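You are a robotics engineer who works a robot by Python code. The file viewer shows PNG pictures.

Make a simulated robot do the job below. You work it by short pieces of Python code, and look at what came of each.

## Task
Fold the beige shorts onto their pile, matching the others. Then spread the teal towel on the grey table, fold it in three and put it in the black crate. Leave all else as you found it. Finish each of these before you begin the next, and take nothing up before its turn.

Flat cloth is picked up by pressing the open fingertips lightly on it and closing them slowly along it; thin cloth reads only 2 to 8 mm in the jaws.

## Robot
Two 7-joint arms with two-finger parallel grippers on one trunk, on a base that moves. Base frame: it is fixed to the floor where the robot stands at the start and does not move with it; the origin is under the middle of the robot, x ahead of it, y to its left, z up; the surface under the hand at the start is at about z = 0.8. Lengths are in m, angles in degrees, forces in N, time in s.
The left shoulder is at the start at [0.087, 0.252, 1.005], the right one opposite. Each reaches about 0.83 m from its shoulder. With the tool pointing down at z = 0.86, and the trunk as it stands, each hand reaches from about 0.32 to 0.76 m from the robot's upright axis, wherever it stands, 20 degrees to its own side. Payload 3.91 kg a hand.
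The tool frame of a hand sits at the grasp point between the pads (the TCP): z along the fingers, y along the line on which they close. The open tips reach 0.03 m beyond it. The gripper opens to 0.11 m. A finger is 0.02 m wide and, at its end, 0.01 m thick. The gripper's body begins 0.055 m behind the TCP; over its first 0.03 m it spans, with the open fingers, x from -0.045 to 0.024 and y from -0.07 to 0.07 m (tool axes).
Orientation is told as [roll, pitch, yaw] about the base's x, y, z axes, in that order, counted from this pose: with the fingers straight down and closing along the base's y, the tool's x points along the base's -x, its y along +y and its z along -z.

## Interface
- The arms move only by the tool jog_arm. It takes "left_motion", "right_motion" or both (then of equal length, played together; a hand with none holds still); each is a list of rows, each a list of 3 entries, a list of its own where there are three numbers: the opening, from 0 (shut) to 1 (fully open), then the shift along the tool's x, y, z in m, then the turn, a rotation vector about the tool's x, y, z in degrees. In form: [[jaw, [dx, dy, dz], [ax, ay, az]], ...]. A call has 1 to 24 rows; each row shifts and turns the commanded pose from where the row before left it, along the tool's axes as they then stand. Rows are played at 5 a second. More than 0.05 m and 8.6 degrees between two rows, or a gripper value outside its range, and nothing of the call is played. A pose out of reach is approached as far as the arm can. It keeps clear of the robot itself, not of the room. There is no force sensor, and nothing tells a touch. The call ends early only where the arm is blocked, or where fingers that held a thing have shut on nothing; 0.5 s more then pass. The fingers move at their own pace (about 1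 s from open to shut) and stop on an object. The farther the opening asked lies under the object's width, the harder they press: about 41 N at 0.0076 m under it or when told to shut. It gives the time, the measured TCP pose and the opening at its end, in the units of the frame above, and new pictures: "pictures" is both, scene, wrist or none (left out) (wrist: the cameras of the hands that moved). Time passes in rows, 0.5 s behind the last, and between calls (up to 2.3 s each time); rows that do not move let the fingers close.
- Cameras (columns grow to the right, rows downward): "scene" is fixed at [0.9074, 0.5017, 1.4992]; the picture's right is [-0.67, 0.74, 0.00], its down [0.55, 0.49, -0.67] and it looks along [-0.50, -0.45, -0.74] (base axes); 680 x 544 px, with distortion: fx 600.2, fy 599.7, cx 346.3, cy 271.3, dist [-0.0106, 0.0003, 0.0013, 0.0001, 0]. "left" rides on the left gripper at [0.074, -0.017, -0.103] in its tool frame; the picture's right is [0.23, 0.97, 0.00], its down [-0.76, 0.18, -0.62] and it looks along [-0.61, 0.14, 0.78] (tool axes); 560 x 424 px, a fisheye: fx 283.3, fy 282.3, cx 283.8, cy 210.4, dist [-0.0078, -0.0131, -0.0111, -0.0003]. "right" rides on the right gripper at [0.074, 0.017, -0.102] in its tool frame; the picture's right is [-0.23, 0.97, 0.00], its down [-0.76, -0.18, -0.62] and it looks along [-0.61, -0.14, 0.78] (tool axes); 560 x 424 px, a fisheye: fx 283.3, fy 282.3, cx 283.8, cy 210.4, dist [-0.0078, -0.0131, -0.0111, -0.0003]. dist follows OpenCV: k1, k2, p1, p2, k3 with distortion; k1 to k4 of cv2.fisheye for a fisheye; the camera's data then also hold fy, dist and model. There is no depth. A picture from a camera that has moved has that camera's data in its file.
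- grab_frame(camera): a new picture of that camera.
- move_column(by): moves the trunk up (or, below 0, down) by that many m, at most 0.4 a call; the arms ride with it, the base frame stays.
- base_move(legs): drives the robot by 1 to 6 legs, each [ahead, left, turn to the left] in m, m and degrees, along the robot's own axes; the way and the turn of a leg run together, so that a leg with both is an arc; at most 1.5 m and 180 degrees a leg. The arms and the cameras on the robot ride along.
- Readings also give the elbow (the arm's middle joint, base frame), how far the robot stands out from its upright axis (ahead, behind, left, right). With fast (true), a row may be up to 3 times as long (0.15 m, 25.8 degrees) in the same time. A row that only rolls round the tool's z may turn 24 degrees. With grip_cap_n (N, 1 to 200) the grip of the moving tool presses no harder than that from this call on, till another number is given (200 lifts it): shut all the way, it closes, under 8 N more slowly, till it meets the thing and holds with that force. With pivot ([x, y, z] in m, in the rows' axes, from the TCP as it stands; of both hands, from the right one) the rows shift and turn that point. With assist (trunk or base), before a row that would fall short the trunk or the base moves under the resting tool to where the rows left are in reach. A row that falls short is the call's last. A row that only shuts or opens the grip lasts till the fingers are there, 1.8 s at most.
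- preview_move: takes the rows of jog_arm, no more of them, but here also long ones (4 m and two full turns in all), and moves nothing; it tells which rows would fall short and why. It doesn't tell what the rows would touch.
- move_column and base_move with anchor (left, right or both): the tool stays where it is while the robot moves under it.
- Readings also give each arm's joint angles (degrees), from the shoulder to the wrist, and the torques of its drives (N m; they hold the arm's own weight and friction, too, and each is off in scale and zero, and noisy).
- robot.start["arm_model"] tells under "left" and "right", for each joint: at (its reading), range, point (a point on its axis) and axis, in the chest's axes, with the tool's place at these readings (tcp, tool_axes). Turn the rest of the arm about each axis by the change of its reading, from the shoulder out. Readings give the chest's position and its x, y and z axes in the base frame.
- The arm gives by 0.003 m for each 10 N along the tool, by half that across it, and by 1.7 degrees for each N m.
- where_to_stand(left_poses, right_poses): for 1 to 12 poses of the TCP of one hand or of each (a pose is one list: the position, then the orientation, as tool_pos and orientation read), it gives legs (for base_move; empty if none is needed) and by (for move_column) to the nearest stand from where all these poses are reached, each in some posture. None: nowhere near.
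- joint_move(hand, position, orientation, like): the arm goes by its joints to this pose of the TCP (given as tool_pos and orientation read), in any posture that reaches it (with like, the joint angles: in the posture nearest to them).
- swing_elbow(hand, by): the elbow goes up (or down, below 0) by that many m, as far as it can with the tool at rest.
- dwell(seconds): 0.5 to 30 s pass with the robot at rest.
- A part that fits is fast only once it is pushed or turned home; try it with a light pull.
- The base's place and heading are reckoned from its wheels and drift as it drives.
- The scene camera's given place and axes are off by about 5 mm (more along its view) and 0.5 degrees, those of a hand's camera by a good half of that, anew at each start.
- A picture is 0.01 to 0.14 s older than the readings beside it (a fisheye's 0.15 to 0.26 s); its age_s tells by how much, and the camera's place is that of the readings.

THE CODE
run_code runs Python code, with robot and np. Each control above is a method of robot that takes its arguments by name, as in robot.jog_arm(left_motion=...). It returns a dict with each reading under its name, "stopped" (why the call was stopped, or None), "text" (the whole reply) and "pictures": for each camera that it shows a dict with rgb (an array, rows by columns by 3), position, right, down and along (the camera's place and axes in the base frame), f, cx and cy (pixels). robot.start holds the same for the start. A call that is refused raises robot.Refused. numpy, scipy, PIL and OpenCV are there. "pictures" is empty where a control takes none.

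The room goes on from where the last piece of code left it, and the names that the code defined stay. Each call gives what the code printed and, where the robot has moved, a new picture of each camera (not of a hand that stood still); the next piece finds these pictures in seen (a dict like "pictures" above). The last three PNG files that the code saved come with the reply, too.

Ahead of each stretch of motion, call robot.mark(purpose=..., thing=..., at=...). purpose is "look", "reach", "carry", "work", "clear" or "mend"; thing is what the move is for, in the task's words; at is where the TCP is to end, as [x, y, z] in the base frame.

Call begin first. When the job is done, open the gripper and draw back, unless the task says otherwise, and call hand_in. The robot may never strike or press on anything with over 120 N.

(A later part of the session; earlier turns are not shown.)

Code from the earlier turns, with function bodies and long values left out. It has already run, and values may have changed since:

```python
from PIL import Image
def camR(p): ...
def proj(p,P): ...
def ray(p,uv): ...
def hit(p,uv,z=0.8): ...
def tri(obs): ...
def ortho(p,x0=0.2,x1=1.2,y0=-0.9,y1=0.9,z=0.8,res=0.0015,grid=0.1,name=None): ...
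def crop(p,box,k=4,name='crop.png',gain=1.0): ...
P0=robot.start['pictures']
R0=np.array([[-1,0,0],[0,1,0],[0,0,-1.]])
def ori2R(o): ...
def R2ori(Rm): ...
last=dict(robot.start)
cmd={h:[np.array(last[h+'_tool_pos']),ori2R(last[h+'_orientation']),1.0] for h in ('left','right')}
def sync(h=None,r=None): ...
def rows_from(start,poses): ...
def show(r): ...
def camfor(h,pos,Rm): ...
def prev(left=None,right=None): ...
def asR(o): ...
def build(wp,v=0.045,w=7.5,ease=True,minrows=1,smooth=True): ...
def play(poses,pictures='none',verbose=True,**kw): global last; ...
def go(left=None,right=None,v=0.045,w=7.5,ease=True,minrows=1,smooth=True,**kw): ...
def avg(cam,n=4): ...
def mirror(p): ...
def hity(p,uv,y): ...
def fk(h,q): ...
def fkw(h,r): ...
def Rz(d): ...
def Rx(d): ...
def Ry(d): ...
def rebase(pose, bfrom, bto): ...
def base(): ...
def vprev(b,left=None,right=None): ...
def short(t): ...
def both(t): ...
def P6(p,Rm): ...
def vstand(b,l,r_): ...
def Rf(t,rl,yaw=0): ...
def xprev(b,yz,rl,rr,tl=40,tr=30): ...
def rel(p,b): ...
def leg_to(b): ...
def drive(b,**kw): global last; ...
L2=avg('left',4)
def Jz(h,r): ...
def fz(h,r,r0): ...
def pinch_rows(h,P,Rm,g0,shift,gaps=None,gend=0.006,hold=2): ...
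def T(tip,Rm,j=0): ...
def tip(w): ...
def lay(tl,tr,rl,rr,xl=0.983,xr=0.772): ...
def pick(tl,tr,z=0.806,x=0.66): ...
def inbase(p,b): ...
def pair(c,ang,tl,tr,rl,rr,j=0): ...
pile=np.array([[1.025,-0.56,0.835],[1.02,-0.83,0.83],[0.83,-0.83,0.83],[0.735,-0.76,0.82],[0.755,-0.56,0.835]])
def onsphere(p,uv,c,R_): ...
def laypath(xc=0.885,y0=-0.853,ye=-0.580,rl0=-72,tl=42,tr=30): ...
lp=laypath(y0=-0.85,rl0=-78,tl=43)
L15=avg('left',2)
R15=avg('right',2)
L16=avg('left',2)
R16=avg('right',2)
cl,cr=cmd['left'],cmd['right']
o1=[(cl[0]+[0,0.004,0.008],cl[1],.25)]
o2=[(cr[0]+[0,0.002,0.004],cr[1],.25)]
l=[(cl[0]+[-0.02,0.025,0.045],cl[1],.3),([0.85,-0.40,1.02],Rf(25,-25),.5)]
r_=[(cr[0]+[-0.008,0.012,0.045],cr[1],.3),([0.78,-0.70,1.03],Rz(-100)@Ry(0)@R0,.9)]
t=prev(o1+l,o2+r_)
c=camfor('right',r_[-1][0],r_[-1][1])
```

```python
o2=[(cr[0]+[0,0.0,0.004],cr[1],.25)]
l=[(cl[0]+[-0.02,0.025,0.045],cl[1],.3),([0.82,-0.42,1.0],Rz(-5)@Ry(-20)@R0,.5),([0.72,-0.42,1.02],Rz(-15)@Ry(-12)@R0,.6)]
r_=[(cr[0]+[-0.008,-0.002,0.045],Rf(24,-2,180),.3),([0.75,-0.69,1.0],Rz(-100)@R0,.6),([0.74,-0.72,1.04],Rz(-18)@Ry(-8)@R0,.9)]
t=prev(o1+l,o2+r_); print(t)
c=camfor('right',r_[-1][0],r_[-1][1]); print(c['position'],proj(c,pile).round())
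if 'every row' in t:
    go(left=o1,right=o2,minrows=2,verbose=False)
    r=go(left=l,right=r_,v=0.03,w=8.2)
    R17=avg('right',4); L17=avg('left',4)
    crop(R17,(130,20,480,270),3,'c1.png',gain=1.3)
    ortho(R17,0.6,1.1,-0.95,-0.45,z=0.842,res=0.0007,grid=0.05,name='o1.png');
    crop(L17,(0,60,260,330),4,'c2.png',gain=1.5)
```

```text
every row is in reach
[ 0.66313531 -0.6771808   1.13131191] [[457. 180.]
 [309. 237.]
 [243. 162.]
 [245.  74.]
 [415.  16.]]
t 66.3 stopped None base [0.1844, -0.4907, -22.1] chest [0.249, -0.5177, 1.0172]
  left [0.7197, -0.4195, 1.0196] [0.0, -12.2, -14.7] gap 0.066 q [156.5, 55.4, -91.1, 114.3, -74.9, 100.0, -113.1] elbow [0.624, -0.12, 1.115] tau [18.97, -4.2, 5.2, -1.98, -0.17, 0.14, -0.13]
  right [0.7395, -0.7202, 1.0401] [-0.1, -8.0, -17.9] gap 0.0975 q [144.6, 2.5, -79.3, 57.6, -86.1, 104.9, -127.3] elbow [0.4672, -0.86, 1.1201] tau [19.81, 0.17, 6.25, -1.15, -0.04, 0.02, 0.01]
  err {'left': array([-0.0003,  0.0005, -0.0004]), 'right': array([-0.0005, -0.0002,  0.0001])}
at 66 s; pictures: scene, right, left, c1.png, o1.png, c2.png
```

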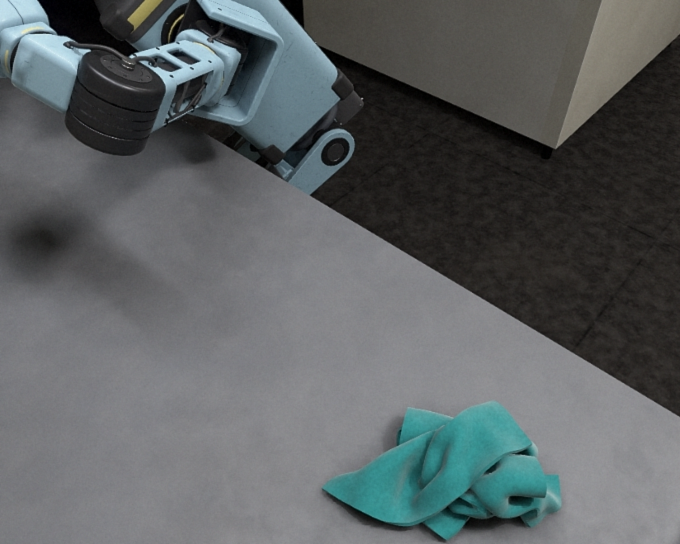

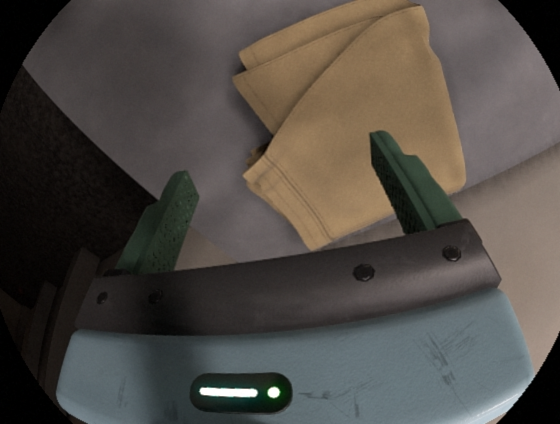

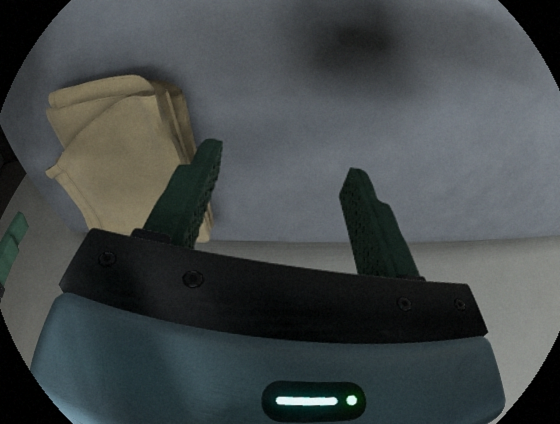

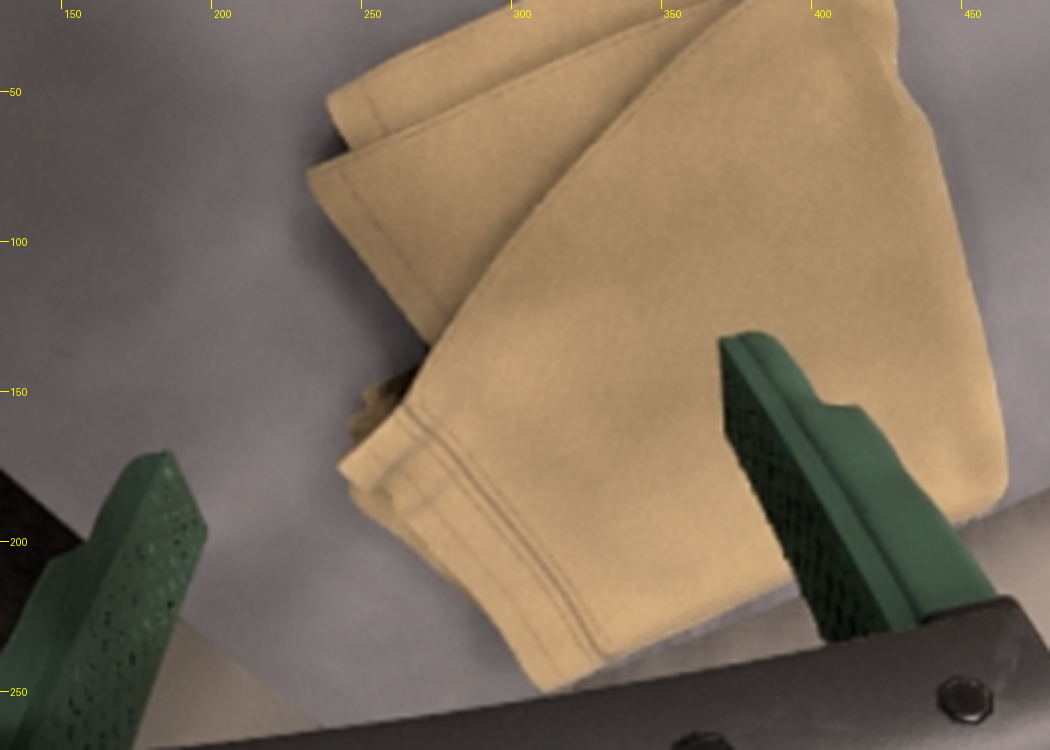

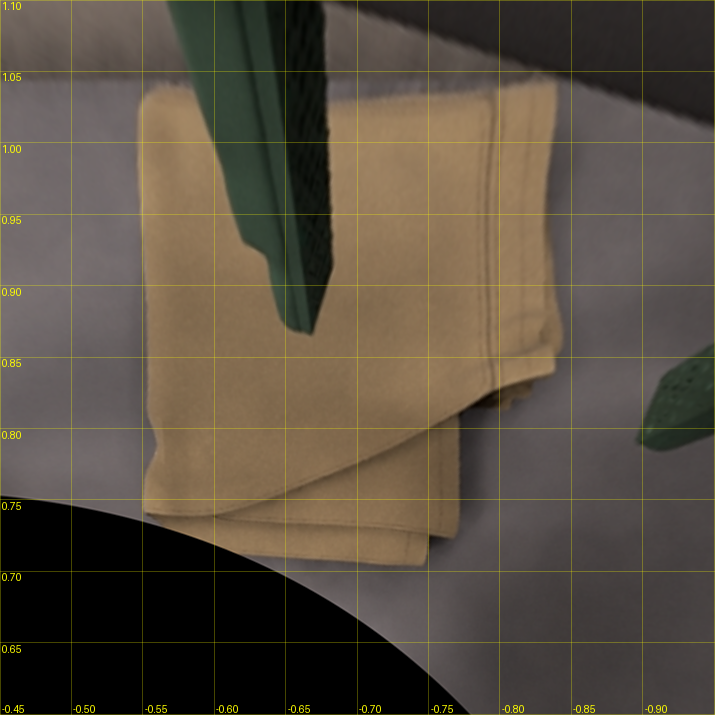

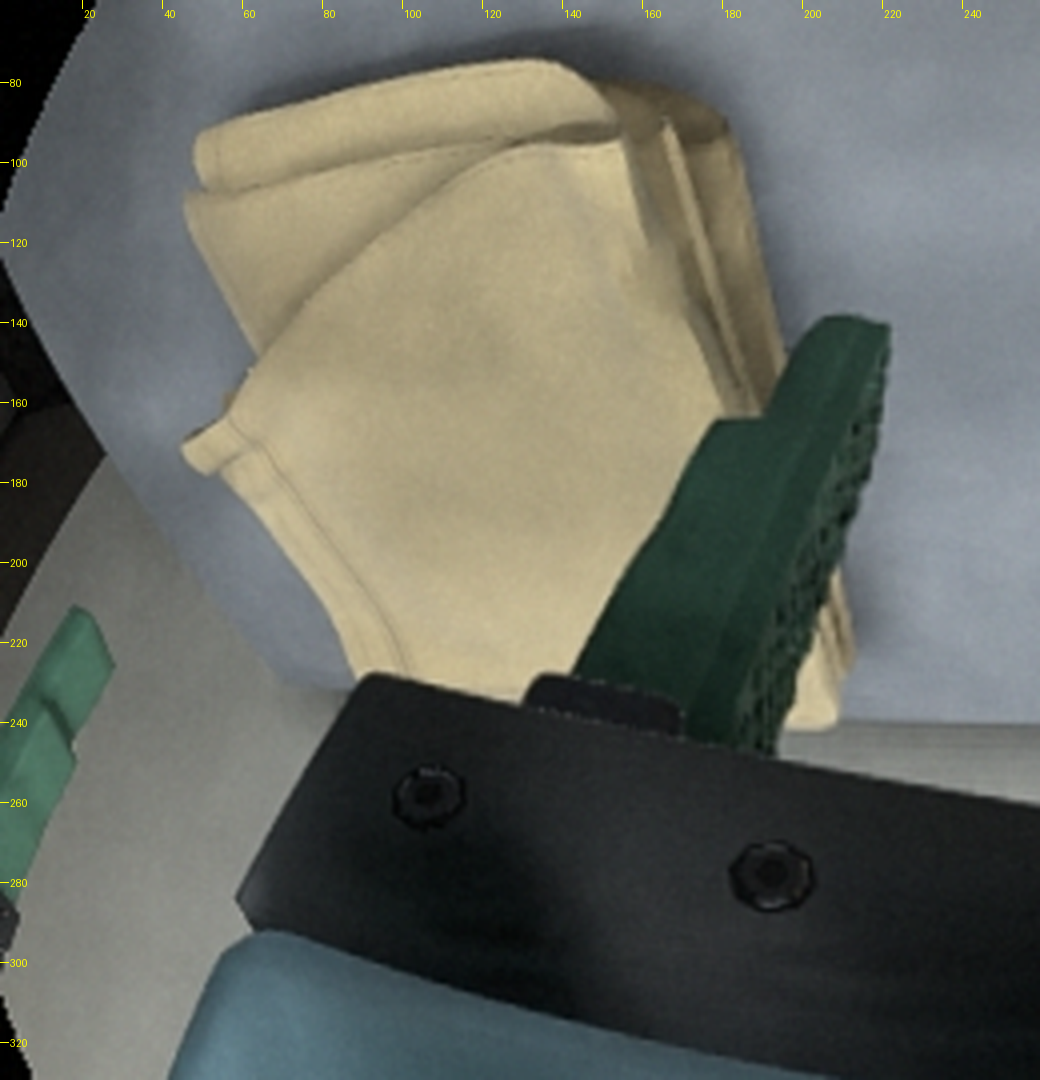

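```python
S18=avg('scene',8)
crop(S18,(310,390,580,544),5,'c1.png',gain=1.35)
crop(L2,(305,85,500,215),6,'c2.png',gain=1.6)
crop(P0['left'],(295,135,470,260),6,'c3.png',gain=1.3)
```

```text
at 66 s; pictures: c1.png, c2.png, c3.png
```

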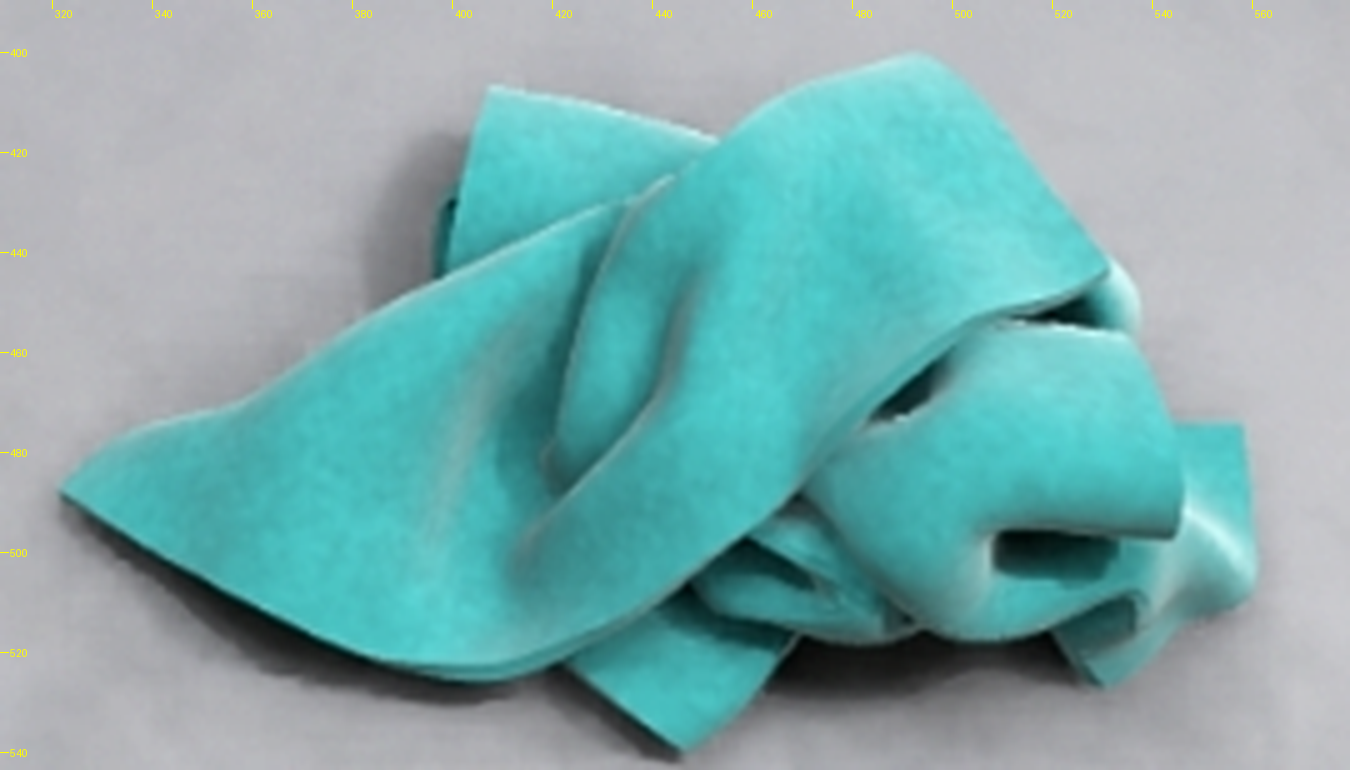

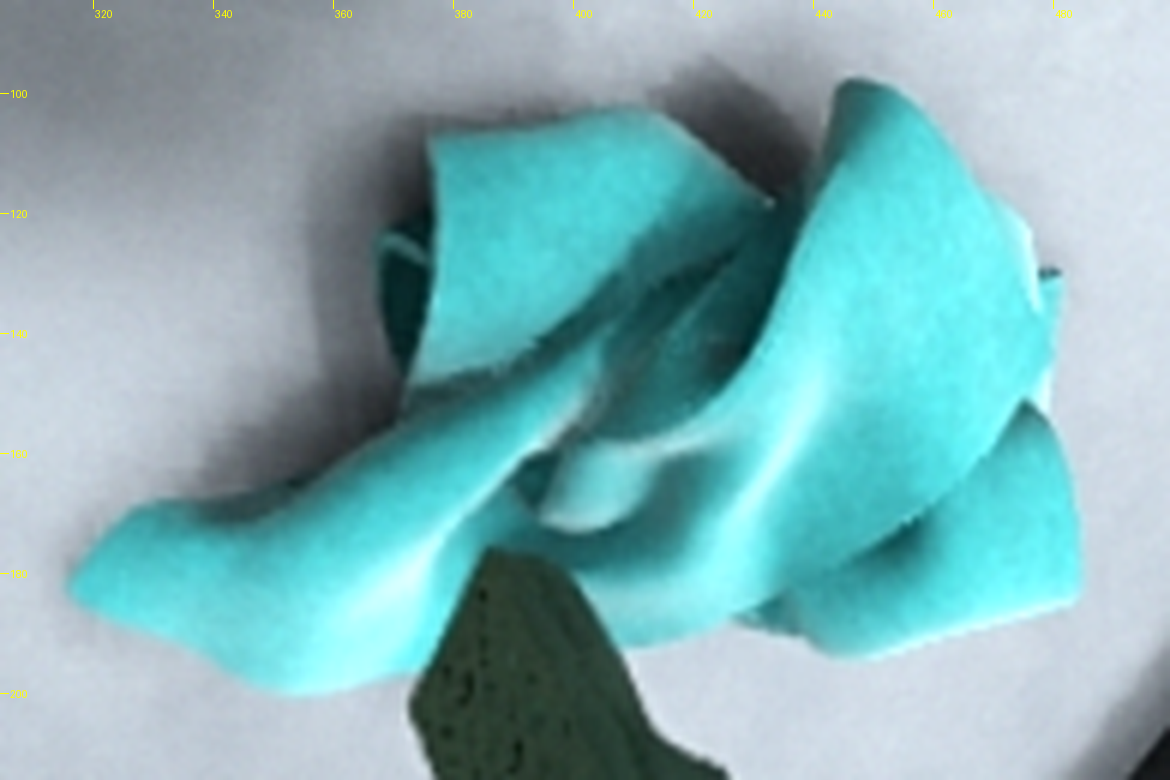

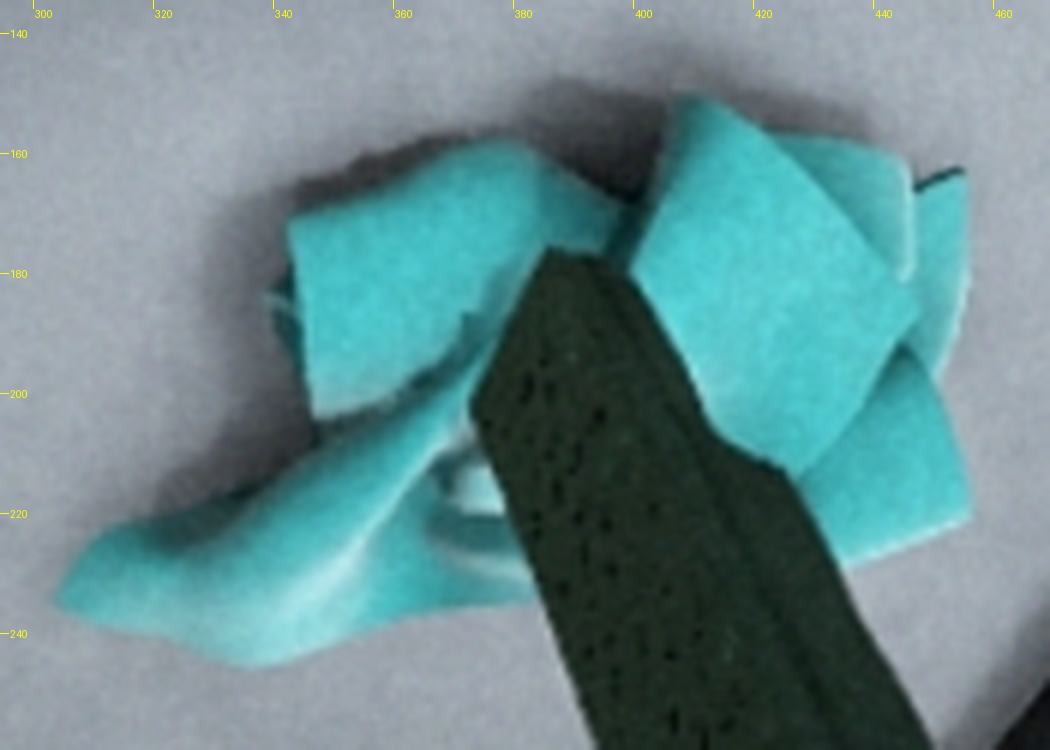

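```python
for nm,obs in dict(K1=[(S18,(407,406.5)),(L2,(376.5,107)),(P0['left'],(342,171))],K2=[(S18,(531,443.5)),(L2,(479,141)),(P0['left'],(448,186))],K3=[(S18,(558,474)),(L2,(481,129)),(P0['left'],(455,163))],tip=[(S18,(321.5,487.5)),(L2,(316,182)),(P0['left'],(303.5,235))]).items():
    X,e=tri(obs); print(nm,X.round(3),e)
print('K4',hit(S18,(446,540),0.805).round(3))
robot.mark(purpose='reach',thing='teal towel',at=[0.56,0.46,0.88])
r=drive([0.05,0.33,0])
L19=avg('left',5); R19=avg('right',5); S19=avg('scene',3)
```

```text
K1 [0.566 0.303 0.817] [2.0, 1.6, 0.3]
K2 [0.525 0.45  0.856] [3.4, 2.2, 1.9]
K3 [0.507 0.49  0.801] [3.0, 1.4, 0.9]
tip [0.711 0.288 0.8  ] [1.4, 1.5, 0.4]
K4 [0.664 0.433 0.805]
leg [-0.291  0.785 22.1  ] took 7.299999999999997
t 73.6 stopped None base [0.0466, 0.3227, 0.8] chest [0.1181, 0.3261, 1.0172]
  left [0.5138, 0.5989, 1.0197] [0.0, -12.2, 8.1] gap 0.066 q [156.5, 55.4, -91.1, 114.3, -74.9, 100.0, -113.1] elbow [0.3089, 0.8391, 1.115] tau [19.56, -4.03, 5.34, -1.3, -0.31, 0.19, -0.17]
  right [0.6487, 0.3303, 1.0406] [-0.1, -8.0, 4.8] gap 0.0975 q [144.6, 2.4, -79.4, 57.4, -86.0, 104.9, -127.2] elbow [0.4522, 0.0949, 1.12] tau [19.34, 0.83, 5.85, -1.06, -0.12, -0.08, 0.0]
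at 74 s; pictures: scene, right, left
```

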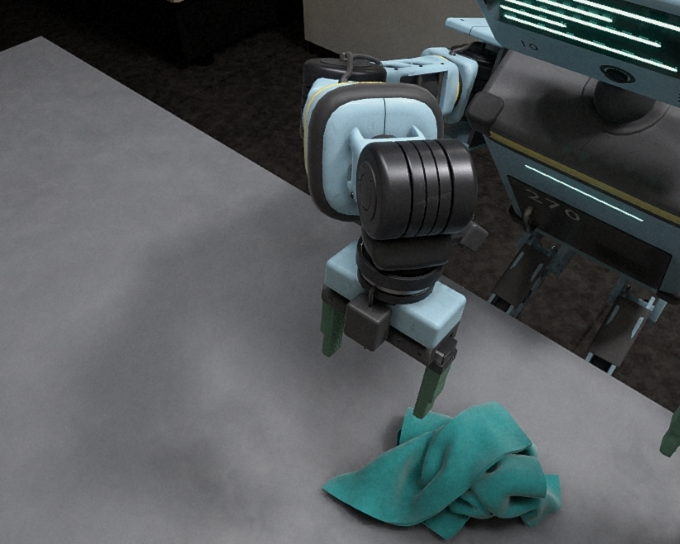

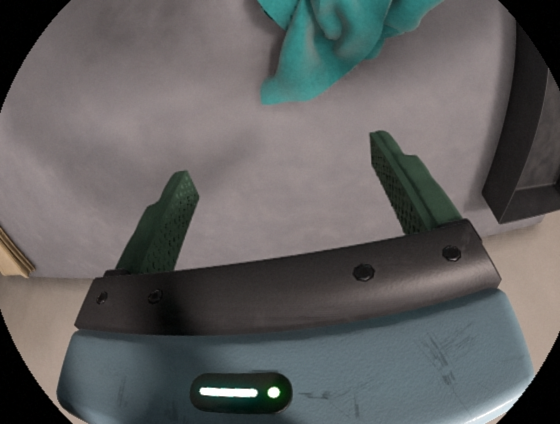

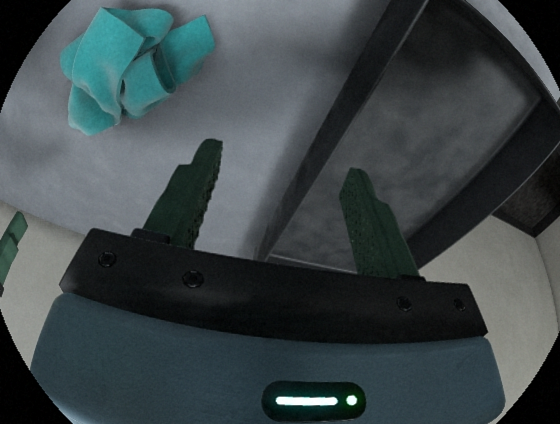

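```python
crop(L19,(45,0,230,145),7,'c1.png',gain=1.6)
crop(R19,(240,0,460,115),6,'c2.png',gain=1.6)
g=lambda p:(np.clip(p['rgb']/255.,0,1)**0.55*255).astype(np.uint8)
a=Image.fromarray(g(L19)).crop((230,0,560,300)).resize((825,750),Image.LANCZOS); b=Image.fromarray(g(R19)).crop((460,0,560,250)).resize((300,750),Image.LANCZOS)
I=Image.new('RGB',(1125,750)); I.paste(a,(0,0)); I.paste(b,(825,0)); I.save('c3.png')
```

```text
at 74 s; pictures: c1.png, c2.png, c3.png
```

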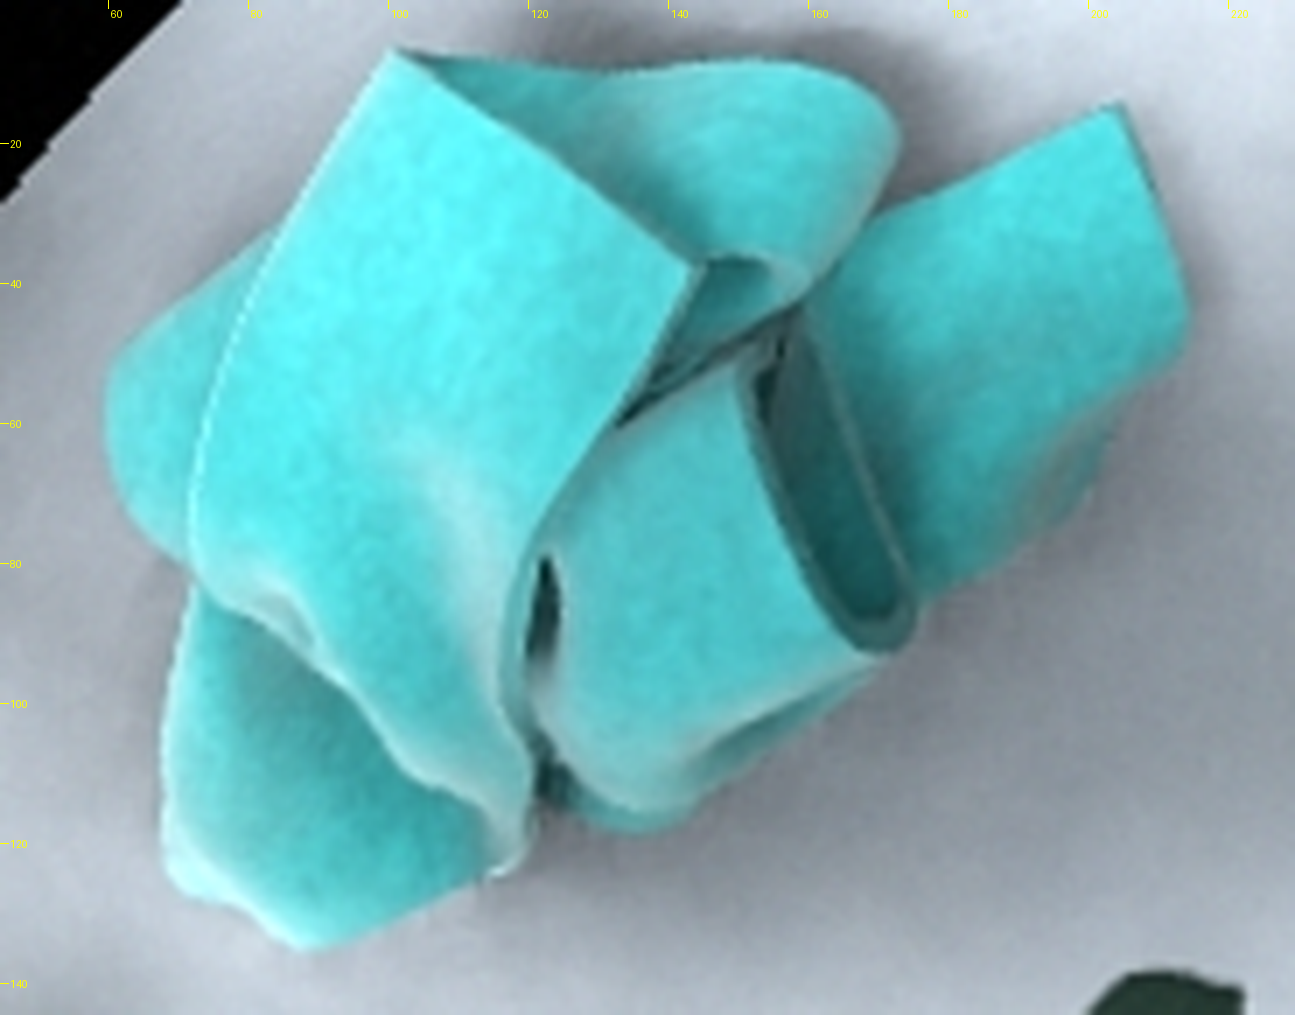

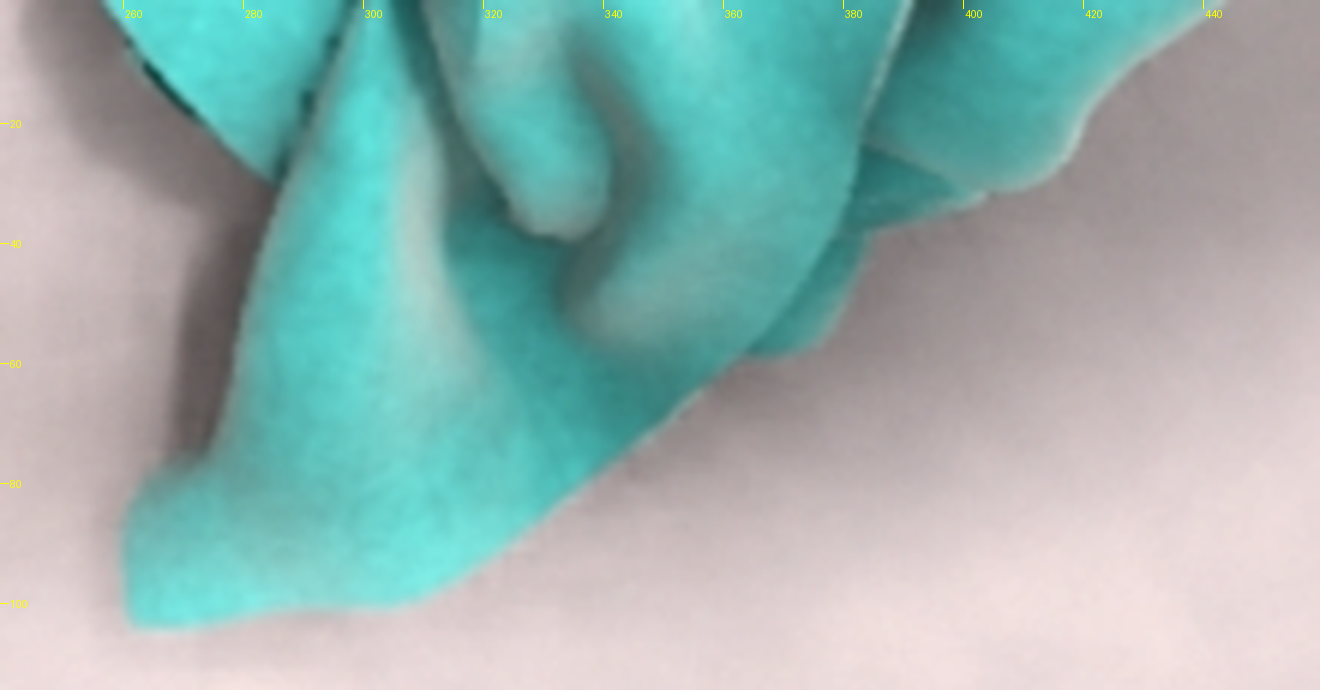

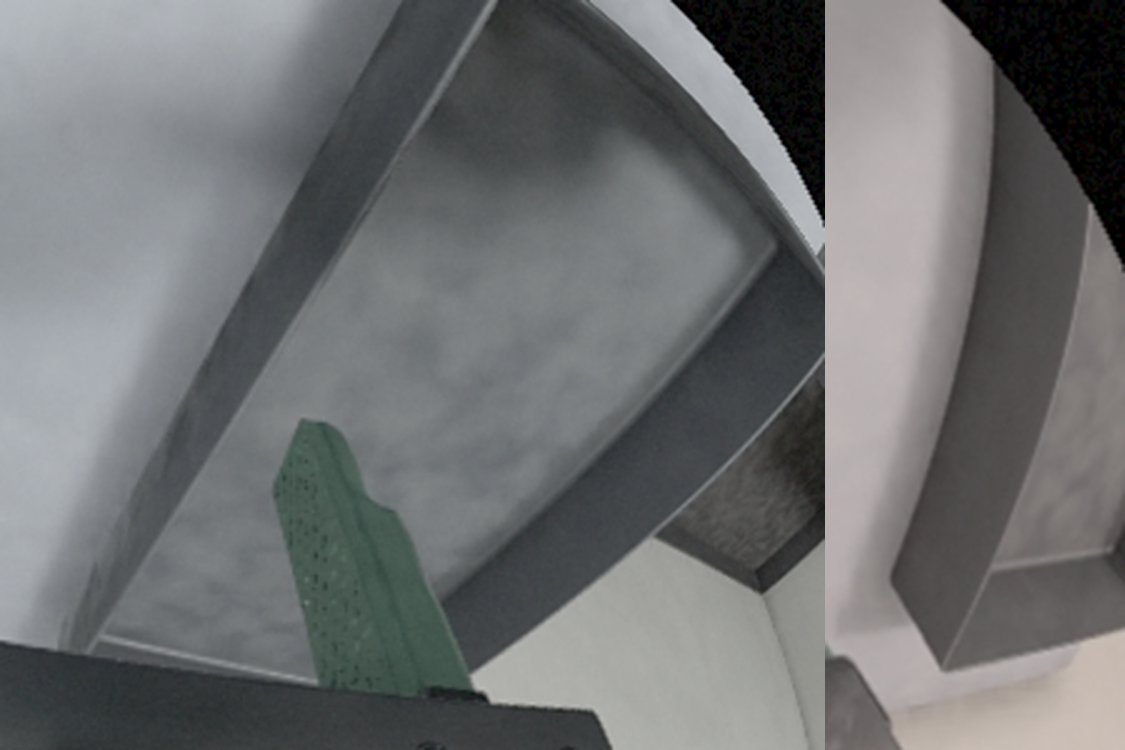

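```python
c_fr=hit(R19,(482,192.7)); print('far right bottom',c_fr.round(3))
rr=ray(R19,(500,223)); t=(c_fr[1]-R19['position'][1])/rr[1]; print('far right top',(R19['position']+t*rr).round(3))
print('far left inner',hit(R19,(555,183),0.805).round(3),'near left inner',hit(L19,(540.8,98.8),0.805).round(3),'near right',hit(P0['left'],(540,135)).round(3))
print('right wall bottom',hit(L19,(390,0)).round(3),hit(L19,(254,255)).round(3),' top',hity(L19,(428,2),0.668).round(3),hity(L19,(268,256),0.668).round(3))
print('left wall bottom',hit(L19,(408,238),0.805).round(3))
print('K2',tri([(L19,(143.5,38)),(S19,(531,443.5))]),'K3',tri([(L19,(204.5,14)),(S19,(558,474))]), hit(L19,(204.5,14),0.803))
print('peak',tri([(L19,(100.5,6.5)),(S19,(494,400))]))
print('tip',tri([(R19,(262,103)),(S19,(321.5,487.5))]),hit(R19,(262,103),0.802))
ortho(L19,0.3,1.15,0.2,1.1,z=0.8,res=0.001,grid=0.05,name='o1.png');
```

```text
far right bottom [0.925 0.695 0.8  ]
far right top [0.926 0.695 0.88 ]
far left inner [0.921 0.965 0.805] near left inner [0.376 0.935 0.805] near right [0.379 0.675 0.8  ]
right wall bottom [0.416 0.666 0.8  ] [0.942 0.684 0.8  ]  top [0.4   0.668 0.88 ] [0.774 0.668 0.895]
left wall bottom [0.748 0.94  0.805]
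K2 (array([0.52757597, 0.45005843, 0.85051855]), [2.2, 2.3]) K3 (array([0.5066897 , 0.49122377, 0.79249538]), [2.8, 3.0]) [0.5046978  0.49697962 0.803     ]
peak (array([0.49982638, 0.3836859 , 0.83889028]), [0.8, 1.0])
tip (array([0.71054949, 0.29394167, 0.79961416]), [5.4, 5.9]) [0.70724784 0.30090468 0.802     ]
at 74 s; pictures: o1.png
```

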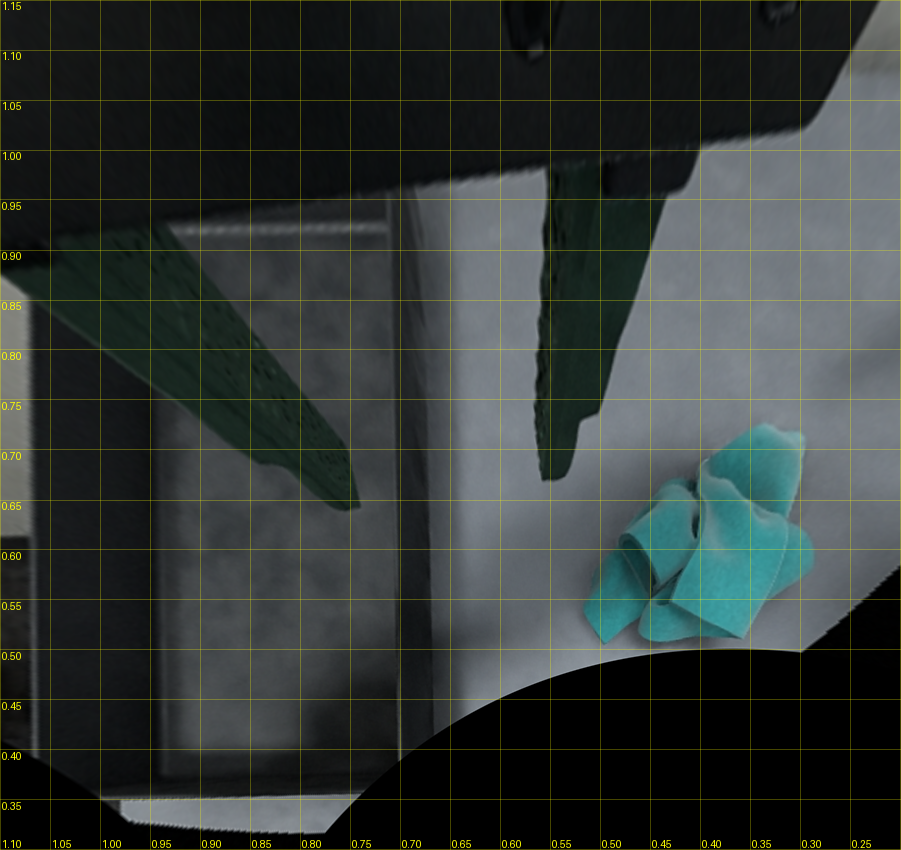

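```python
K1=np.array([0.563,0.312,0.818]); K3=np.array([0.505,0.497,0.803])
RK1=Rz(-20)@Rx(45)@R0; d1=Rz(-20)@[0,1,0]
RK3=Rz(75)@R0; d3=Rz(-15)@[1,0,0]
pre1=T(K1-d1*0.035+[0,0,0.02],RK1,.3); pre3=T(K3+d3*0.022+[0,0,0.055],RK3,.3)
lw=[T(K3+d3*0.02+[0,0.02,0.11],Rz(60)@R0,.4),pre3]; rw=[T(K1-d1*0.07+[0,0,0.10],Rz(-15)@Rx(32)@R0,.45),pre1]
t=prev(lw+[T(K3+d3*0.022,RK3,.3)],rw+[T(K1+d1*0.025,RK1,.3)]); print(t)
if 'every row' in t:
    robot.mark(purpose='reach',thing='teal towel, two corners',at=list(T(K1+d1*0.025,RK1)[0]))
    r=go(left=lw,right=rw,v=0.04)
    L20=avg('left',4); R20=avg('right',4); S20=avg('scene',3)
    crop(R20,(180,40,480,260),4,'c1.png',gain=1.6); crop(L20,(140,0,420,240),4,'c2.png',gain=1.8)
```

```text
every row is in reach
t 76.5 stopped None base [0.0465, 0.3229, 0.8] chest [0.1178, 0.3266, 1.0176]
  left [0.5265, 0.492, 0.8874] [-0.1, -0.1, 75.0] gap 0.0321 q [146.6, 38.5, -103.4, 111.1, -74.7, 84.3, -36.0] elbow [0.389, 0.7671, 1.1] tau [23.19, -0.92, 6.17, -1.16, -0.04, 0.24, -0.27]
  right [0.543, 0.2595, 0.8594] [44.8, 0.1, -19.8] gap 0.0325 q [109.8, 47.8, -73.8, 121.8, -98.9, 54.5, -86.6] elbow [0.38, -0.148, 0.9481] tau [15.11, -0.05, 7.78, 0.53, -0.01, -0.61, 0.0]
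  err {'left': array([ 0.0002,  0.0007, -0.0006]), 'right': array([-0.0008,  0.0003,  0.0002])}
at 77 s; pictures: scene, right, left, c1.png, c2.png
```

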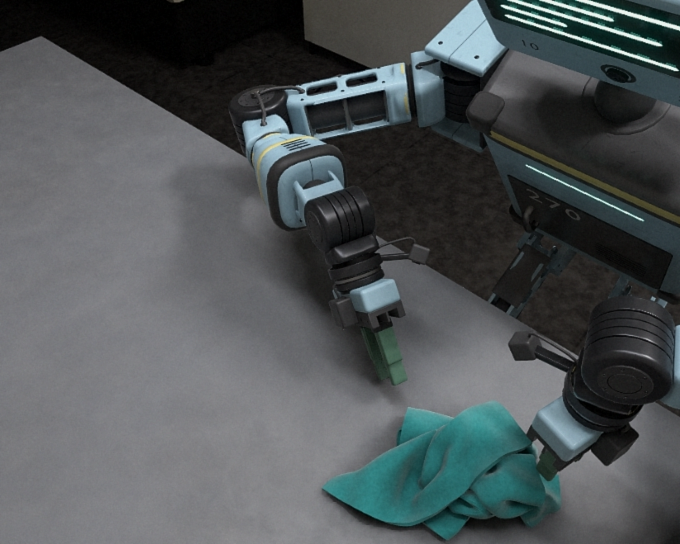

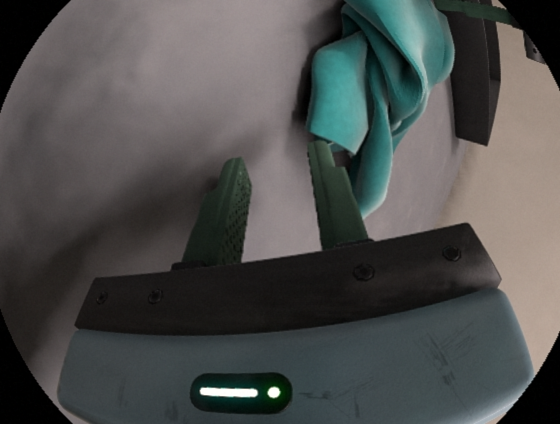

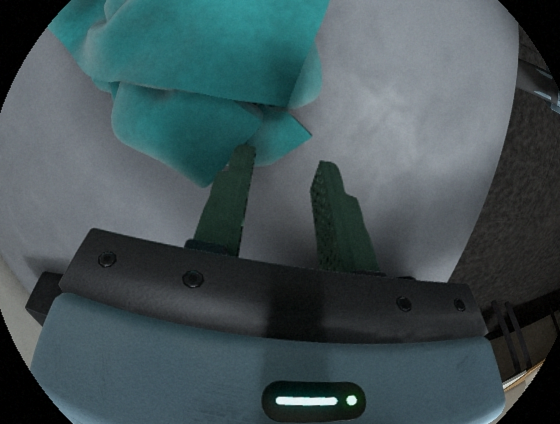

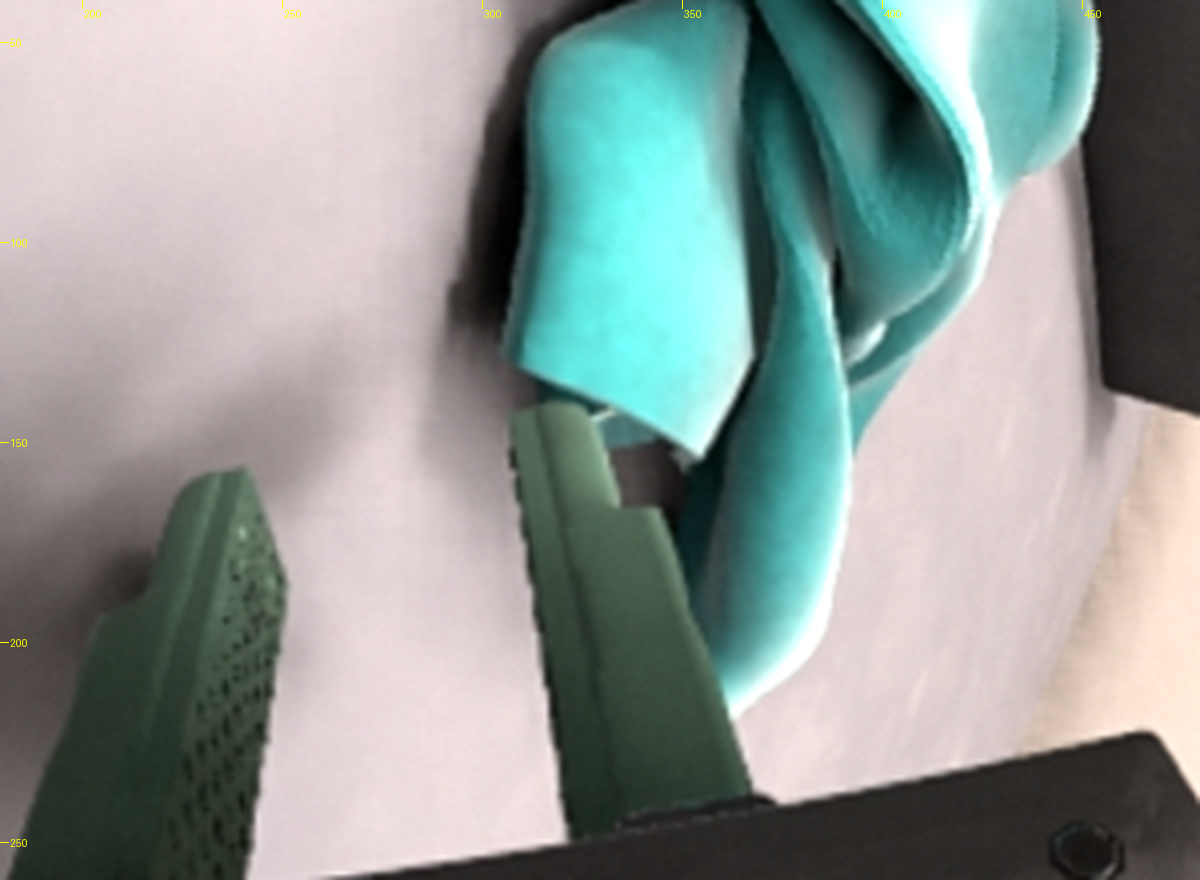

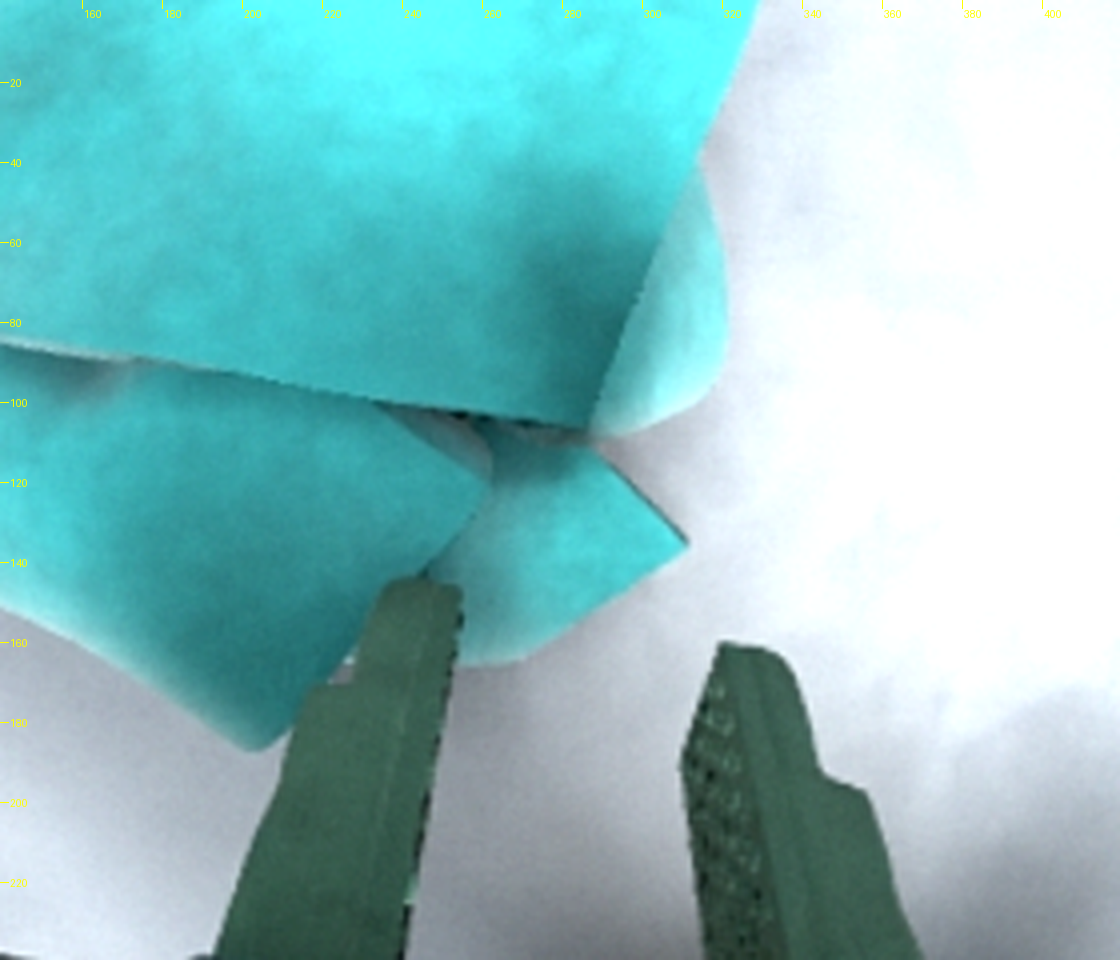

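```python
K3=hit(L20,(311,135),0.802); print(K3, tri([(L20,(311,135)),(L19,(204.5,14))]))
e1=hit(L20,(287,110),0.804); e2=hit(L20,(270,163),0.808); print(e1,e2, 'rim',tri([(L20,(205,187)),(L19,(171,92))]),hit(L20,(262,120),0.845))
u1=(e1-K3)[:2]; u2=(e2-K3)[:2]; bis=u1/np.linalg.norm(u1)+u2/np.linalg.norm(u2); bis/=np.linalg.norm(bis); print(bis,np.degrees(np.arctan2(bis[1],bis[0])))
```

```text
[0.50756705 0.49853803 0.802     ] (array([0.50626939, 0.49753177, 0.80237823]), [2.2, 1.3])
[0.52422954 0.47843727 0.804     ] [0.53773907 0.51763218 0.808     ] rim (array([0.5701545 , 0.49772186, 0.86871043]), [3.0, 1.6]) [0.53775739 0.47020822 0.845     ]
[ 0.98766696 -0.15656943] -9.007829147738597
at 77 s; pictures: none, as the robot has not moved
```

```python
RK3=Rz(90)@R0; Jg=0.031/0.11
p3=np.array([0.530,0.5005,0.7975])
robot.mark(purpose='reach',thing='teal towel, first corner',at=list(T(p3,RK3)[0]))
r0=last
Rw=Rz(-20)@Rx(60)@R0
r=go(left=[T(p3+[-0.003,0.003,0.03],RK3,Jg),T(p3+[0,0,0.008],RK3,Jg),T(p3,RK3,Jg)],right=[([0.52,0.2,0.885],Rz(-20)@Rx(50)@R0,.35),([0.50,0.16,0.905],Rz(-20)@Rx(55)@R0,.4),([0.485,0.13,0.92],Rw,.45)],v=0.022)
print('F',fz('left',r,r0))
```

```text
t 78.9 stopped None base [0.0465, 0.3229, 0.8] chest [0.1172, 0.3266, 1.0178]
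  left [0.5309, 0.501, 0.8312] [-0.4, -0.1, 90.2] gap 0.0309 q [142.2, 39.3, -108.1, 112.0, -80.9, 78.5, -21.0] elbow [0.3931, 0.7722, 1.0771] tau [20.04, -1.32, 4.46, -0.19, -0.14, -0.07, -0.09]
  right [0.4848, 0.1299, 0.9203] [60.0, -0.1, -20.1] gap 0.0485 q [99.8, 81.3, -60.8, 133.8, -65.9, 39.1, -118.2] elbow [0.2189, -0.249, 0.9861] tau [8.65, 3.0, 7.05, -0.26, 0.16, -0.62, 0.05]
  err {'left': array([0.0009, 0.0005, 0.0037]), 'right': array([-0.0002, -0.0001,  0.0003])}
F 7.06445346245852
at 79 s; pictures: scene, right, left
```

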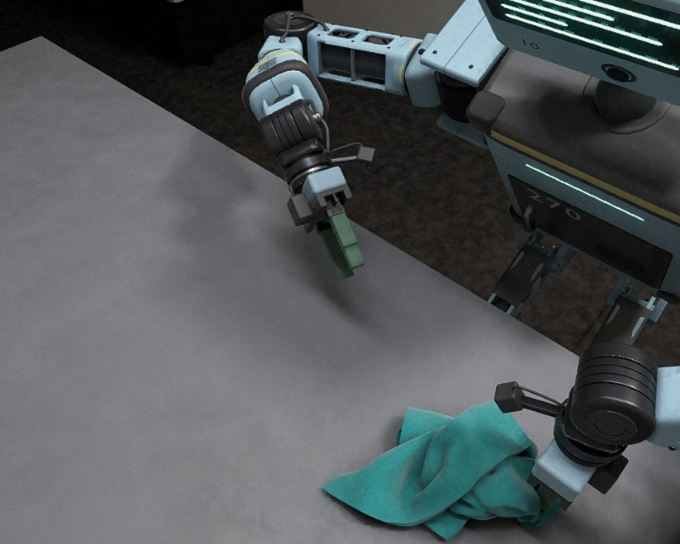

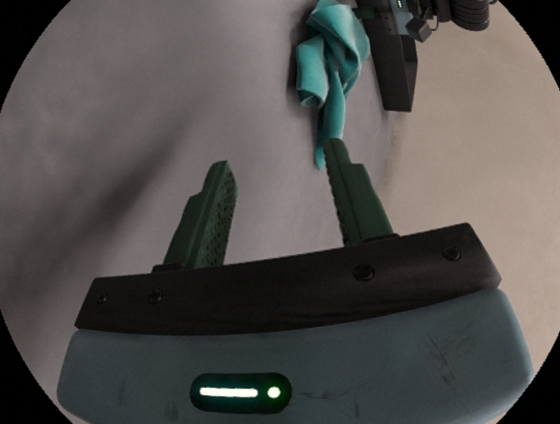

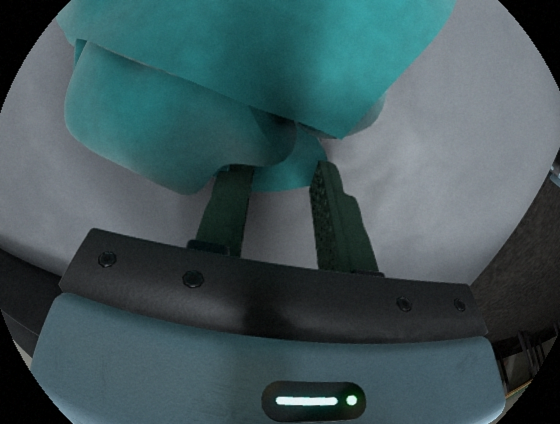

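```python
robot.mark(purpose='work',thing='teal towel, pinch the corner',at=list(T(p3+[0.013,0,0],RK3)[0]))
r=play(dict(left=pinch_rows('left',T(p3+[0,0,0.0005],RK3)[0],RK3,0.031,[1,0,0],gend=0.004)))
for z,rl in ((1.2,-60),(1.3,-75),(1.4,-85)):
    print(z,prev(left=[T([0.545,0.47,0.95],Rx(-15)@RK3),T([0.55,0.36,z],Rx(rl)@RK3)]))
```

```text
t 80.1 stopped None base [0.0465, 0.3229, 0.8] chest [0.1173, 0.3265, 1.0178]
  left [0.5434, 0.5007, 0.8306] [-0.2, -0.2, 90.0] gap 0.0 q [141.6, 38.2, -107.9, 109.0, -80.6, 78.9, -23.1] elbow [0.398, 0.767, 1.0751] tau [21.53, -1.3, 4.77, -0.59, -0.25, 0.05, -0.19]
  right [0.485, 0.1299, 0.9202] [59.9, -0.1, -20.1] gap 0.0485 q [99.8, 81.2, -60.8, 133.8, -65.9, 39.2, -118.1] elbow [0.2189, -0.249, 0.9861] tau [8.56, 3.32, 7.17, -0.1, 0.26, -0.73, 0.0]
  err {'left': array([-0.0001,  0.0002,  0.0026])}
1.2 every row is in reach
1.3 every row is in reach
1.4 every row is in reach
at 80 s; pictures: scene, left
```

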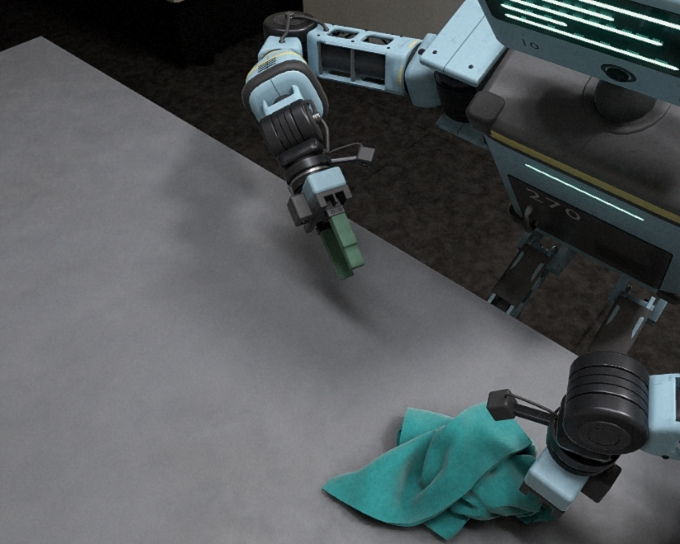

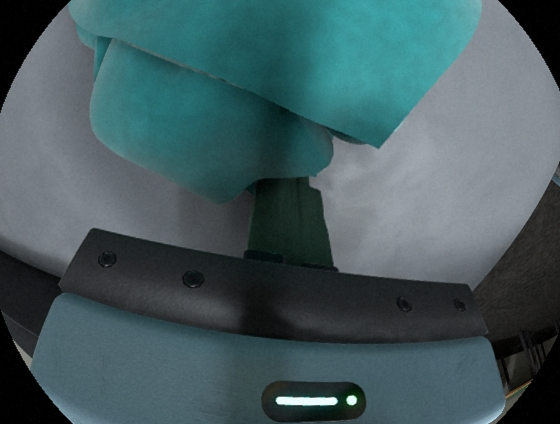

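```python
robot.mark(purpose='mend',thing='teal towel, first corner',at=[0.525,0.502,0.832])
r=go(left=[T([0.543,0.503,0.812],RK3,0.0),T([0.522,0.505,0.818],RK3,0.05/0.11)],v=0.012)
L21=avg('left',4); S21=avg('scene',3)
crop(L21,(160,60,420,260),4,'c2.png',gain=1.8)
```

```text
t 81.6 stopped None base [0.0465, 0.3229, 0.8] chest [0.1178, 0.3266, 1.0176]
  left [0.5226, 0.5057, 0.848] [-0.1, -0.1, 90.0] gap 0.0502 q [143.6, 40.8, -106.5, 113.8, -79.3, 80.7, -20.8] elbow [0.386, 0.7791, 1.0829] tau [24.13, -1.47, 5.99, 0.01, 0.0, 0.22, -0.13]
  right [0.4855, 0.1301, 0.9201] [59.9, 0.0, -20.1] gap 0.0485 q [99.8, 81.2, -60.8, 133.8, -65.9, 39.2, -118.1] elbow [0.2189, -0.249, 0.9861] tau [8.39, 3.66, 6.99, 0.01, 0.23, -0.73, 0.04]
  err {'left': array([0.0006, 0.0007, 0.    ])}
at 82 s; pictures: scene, left, c2.png
```

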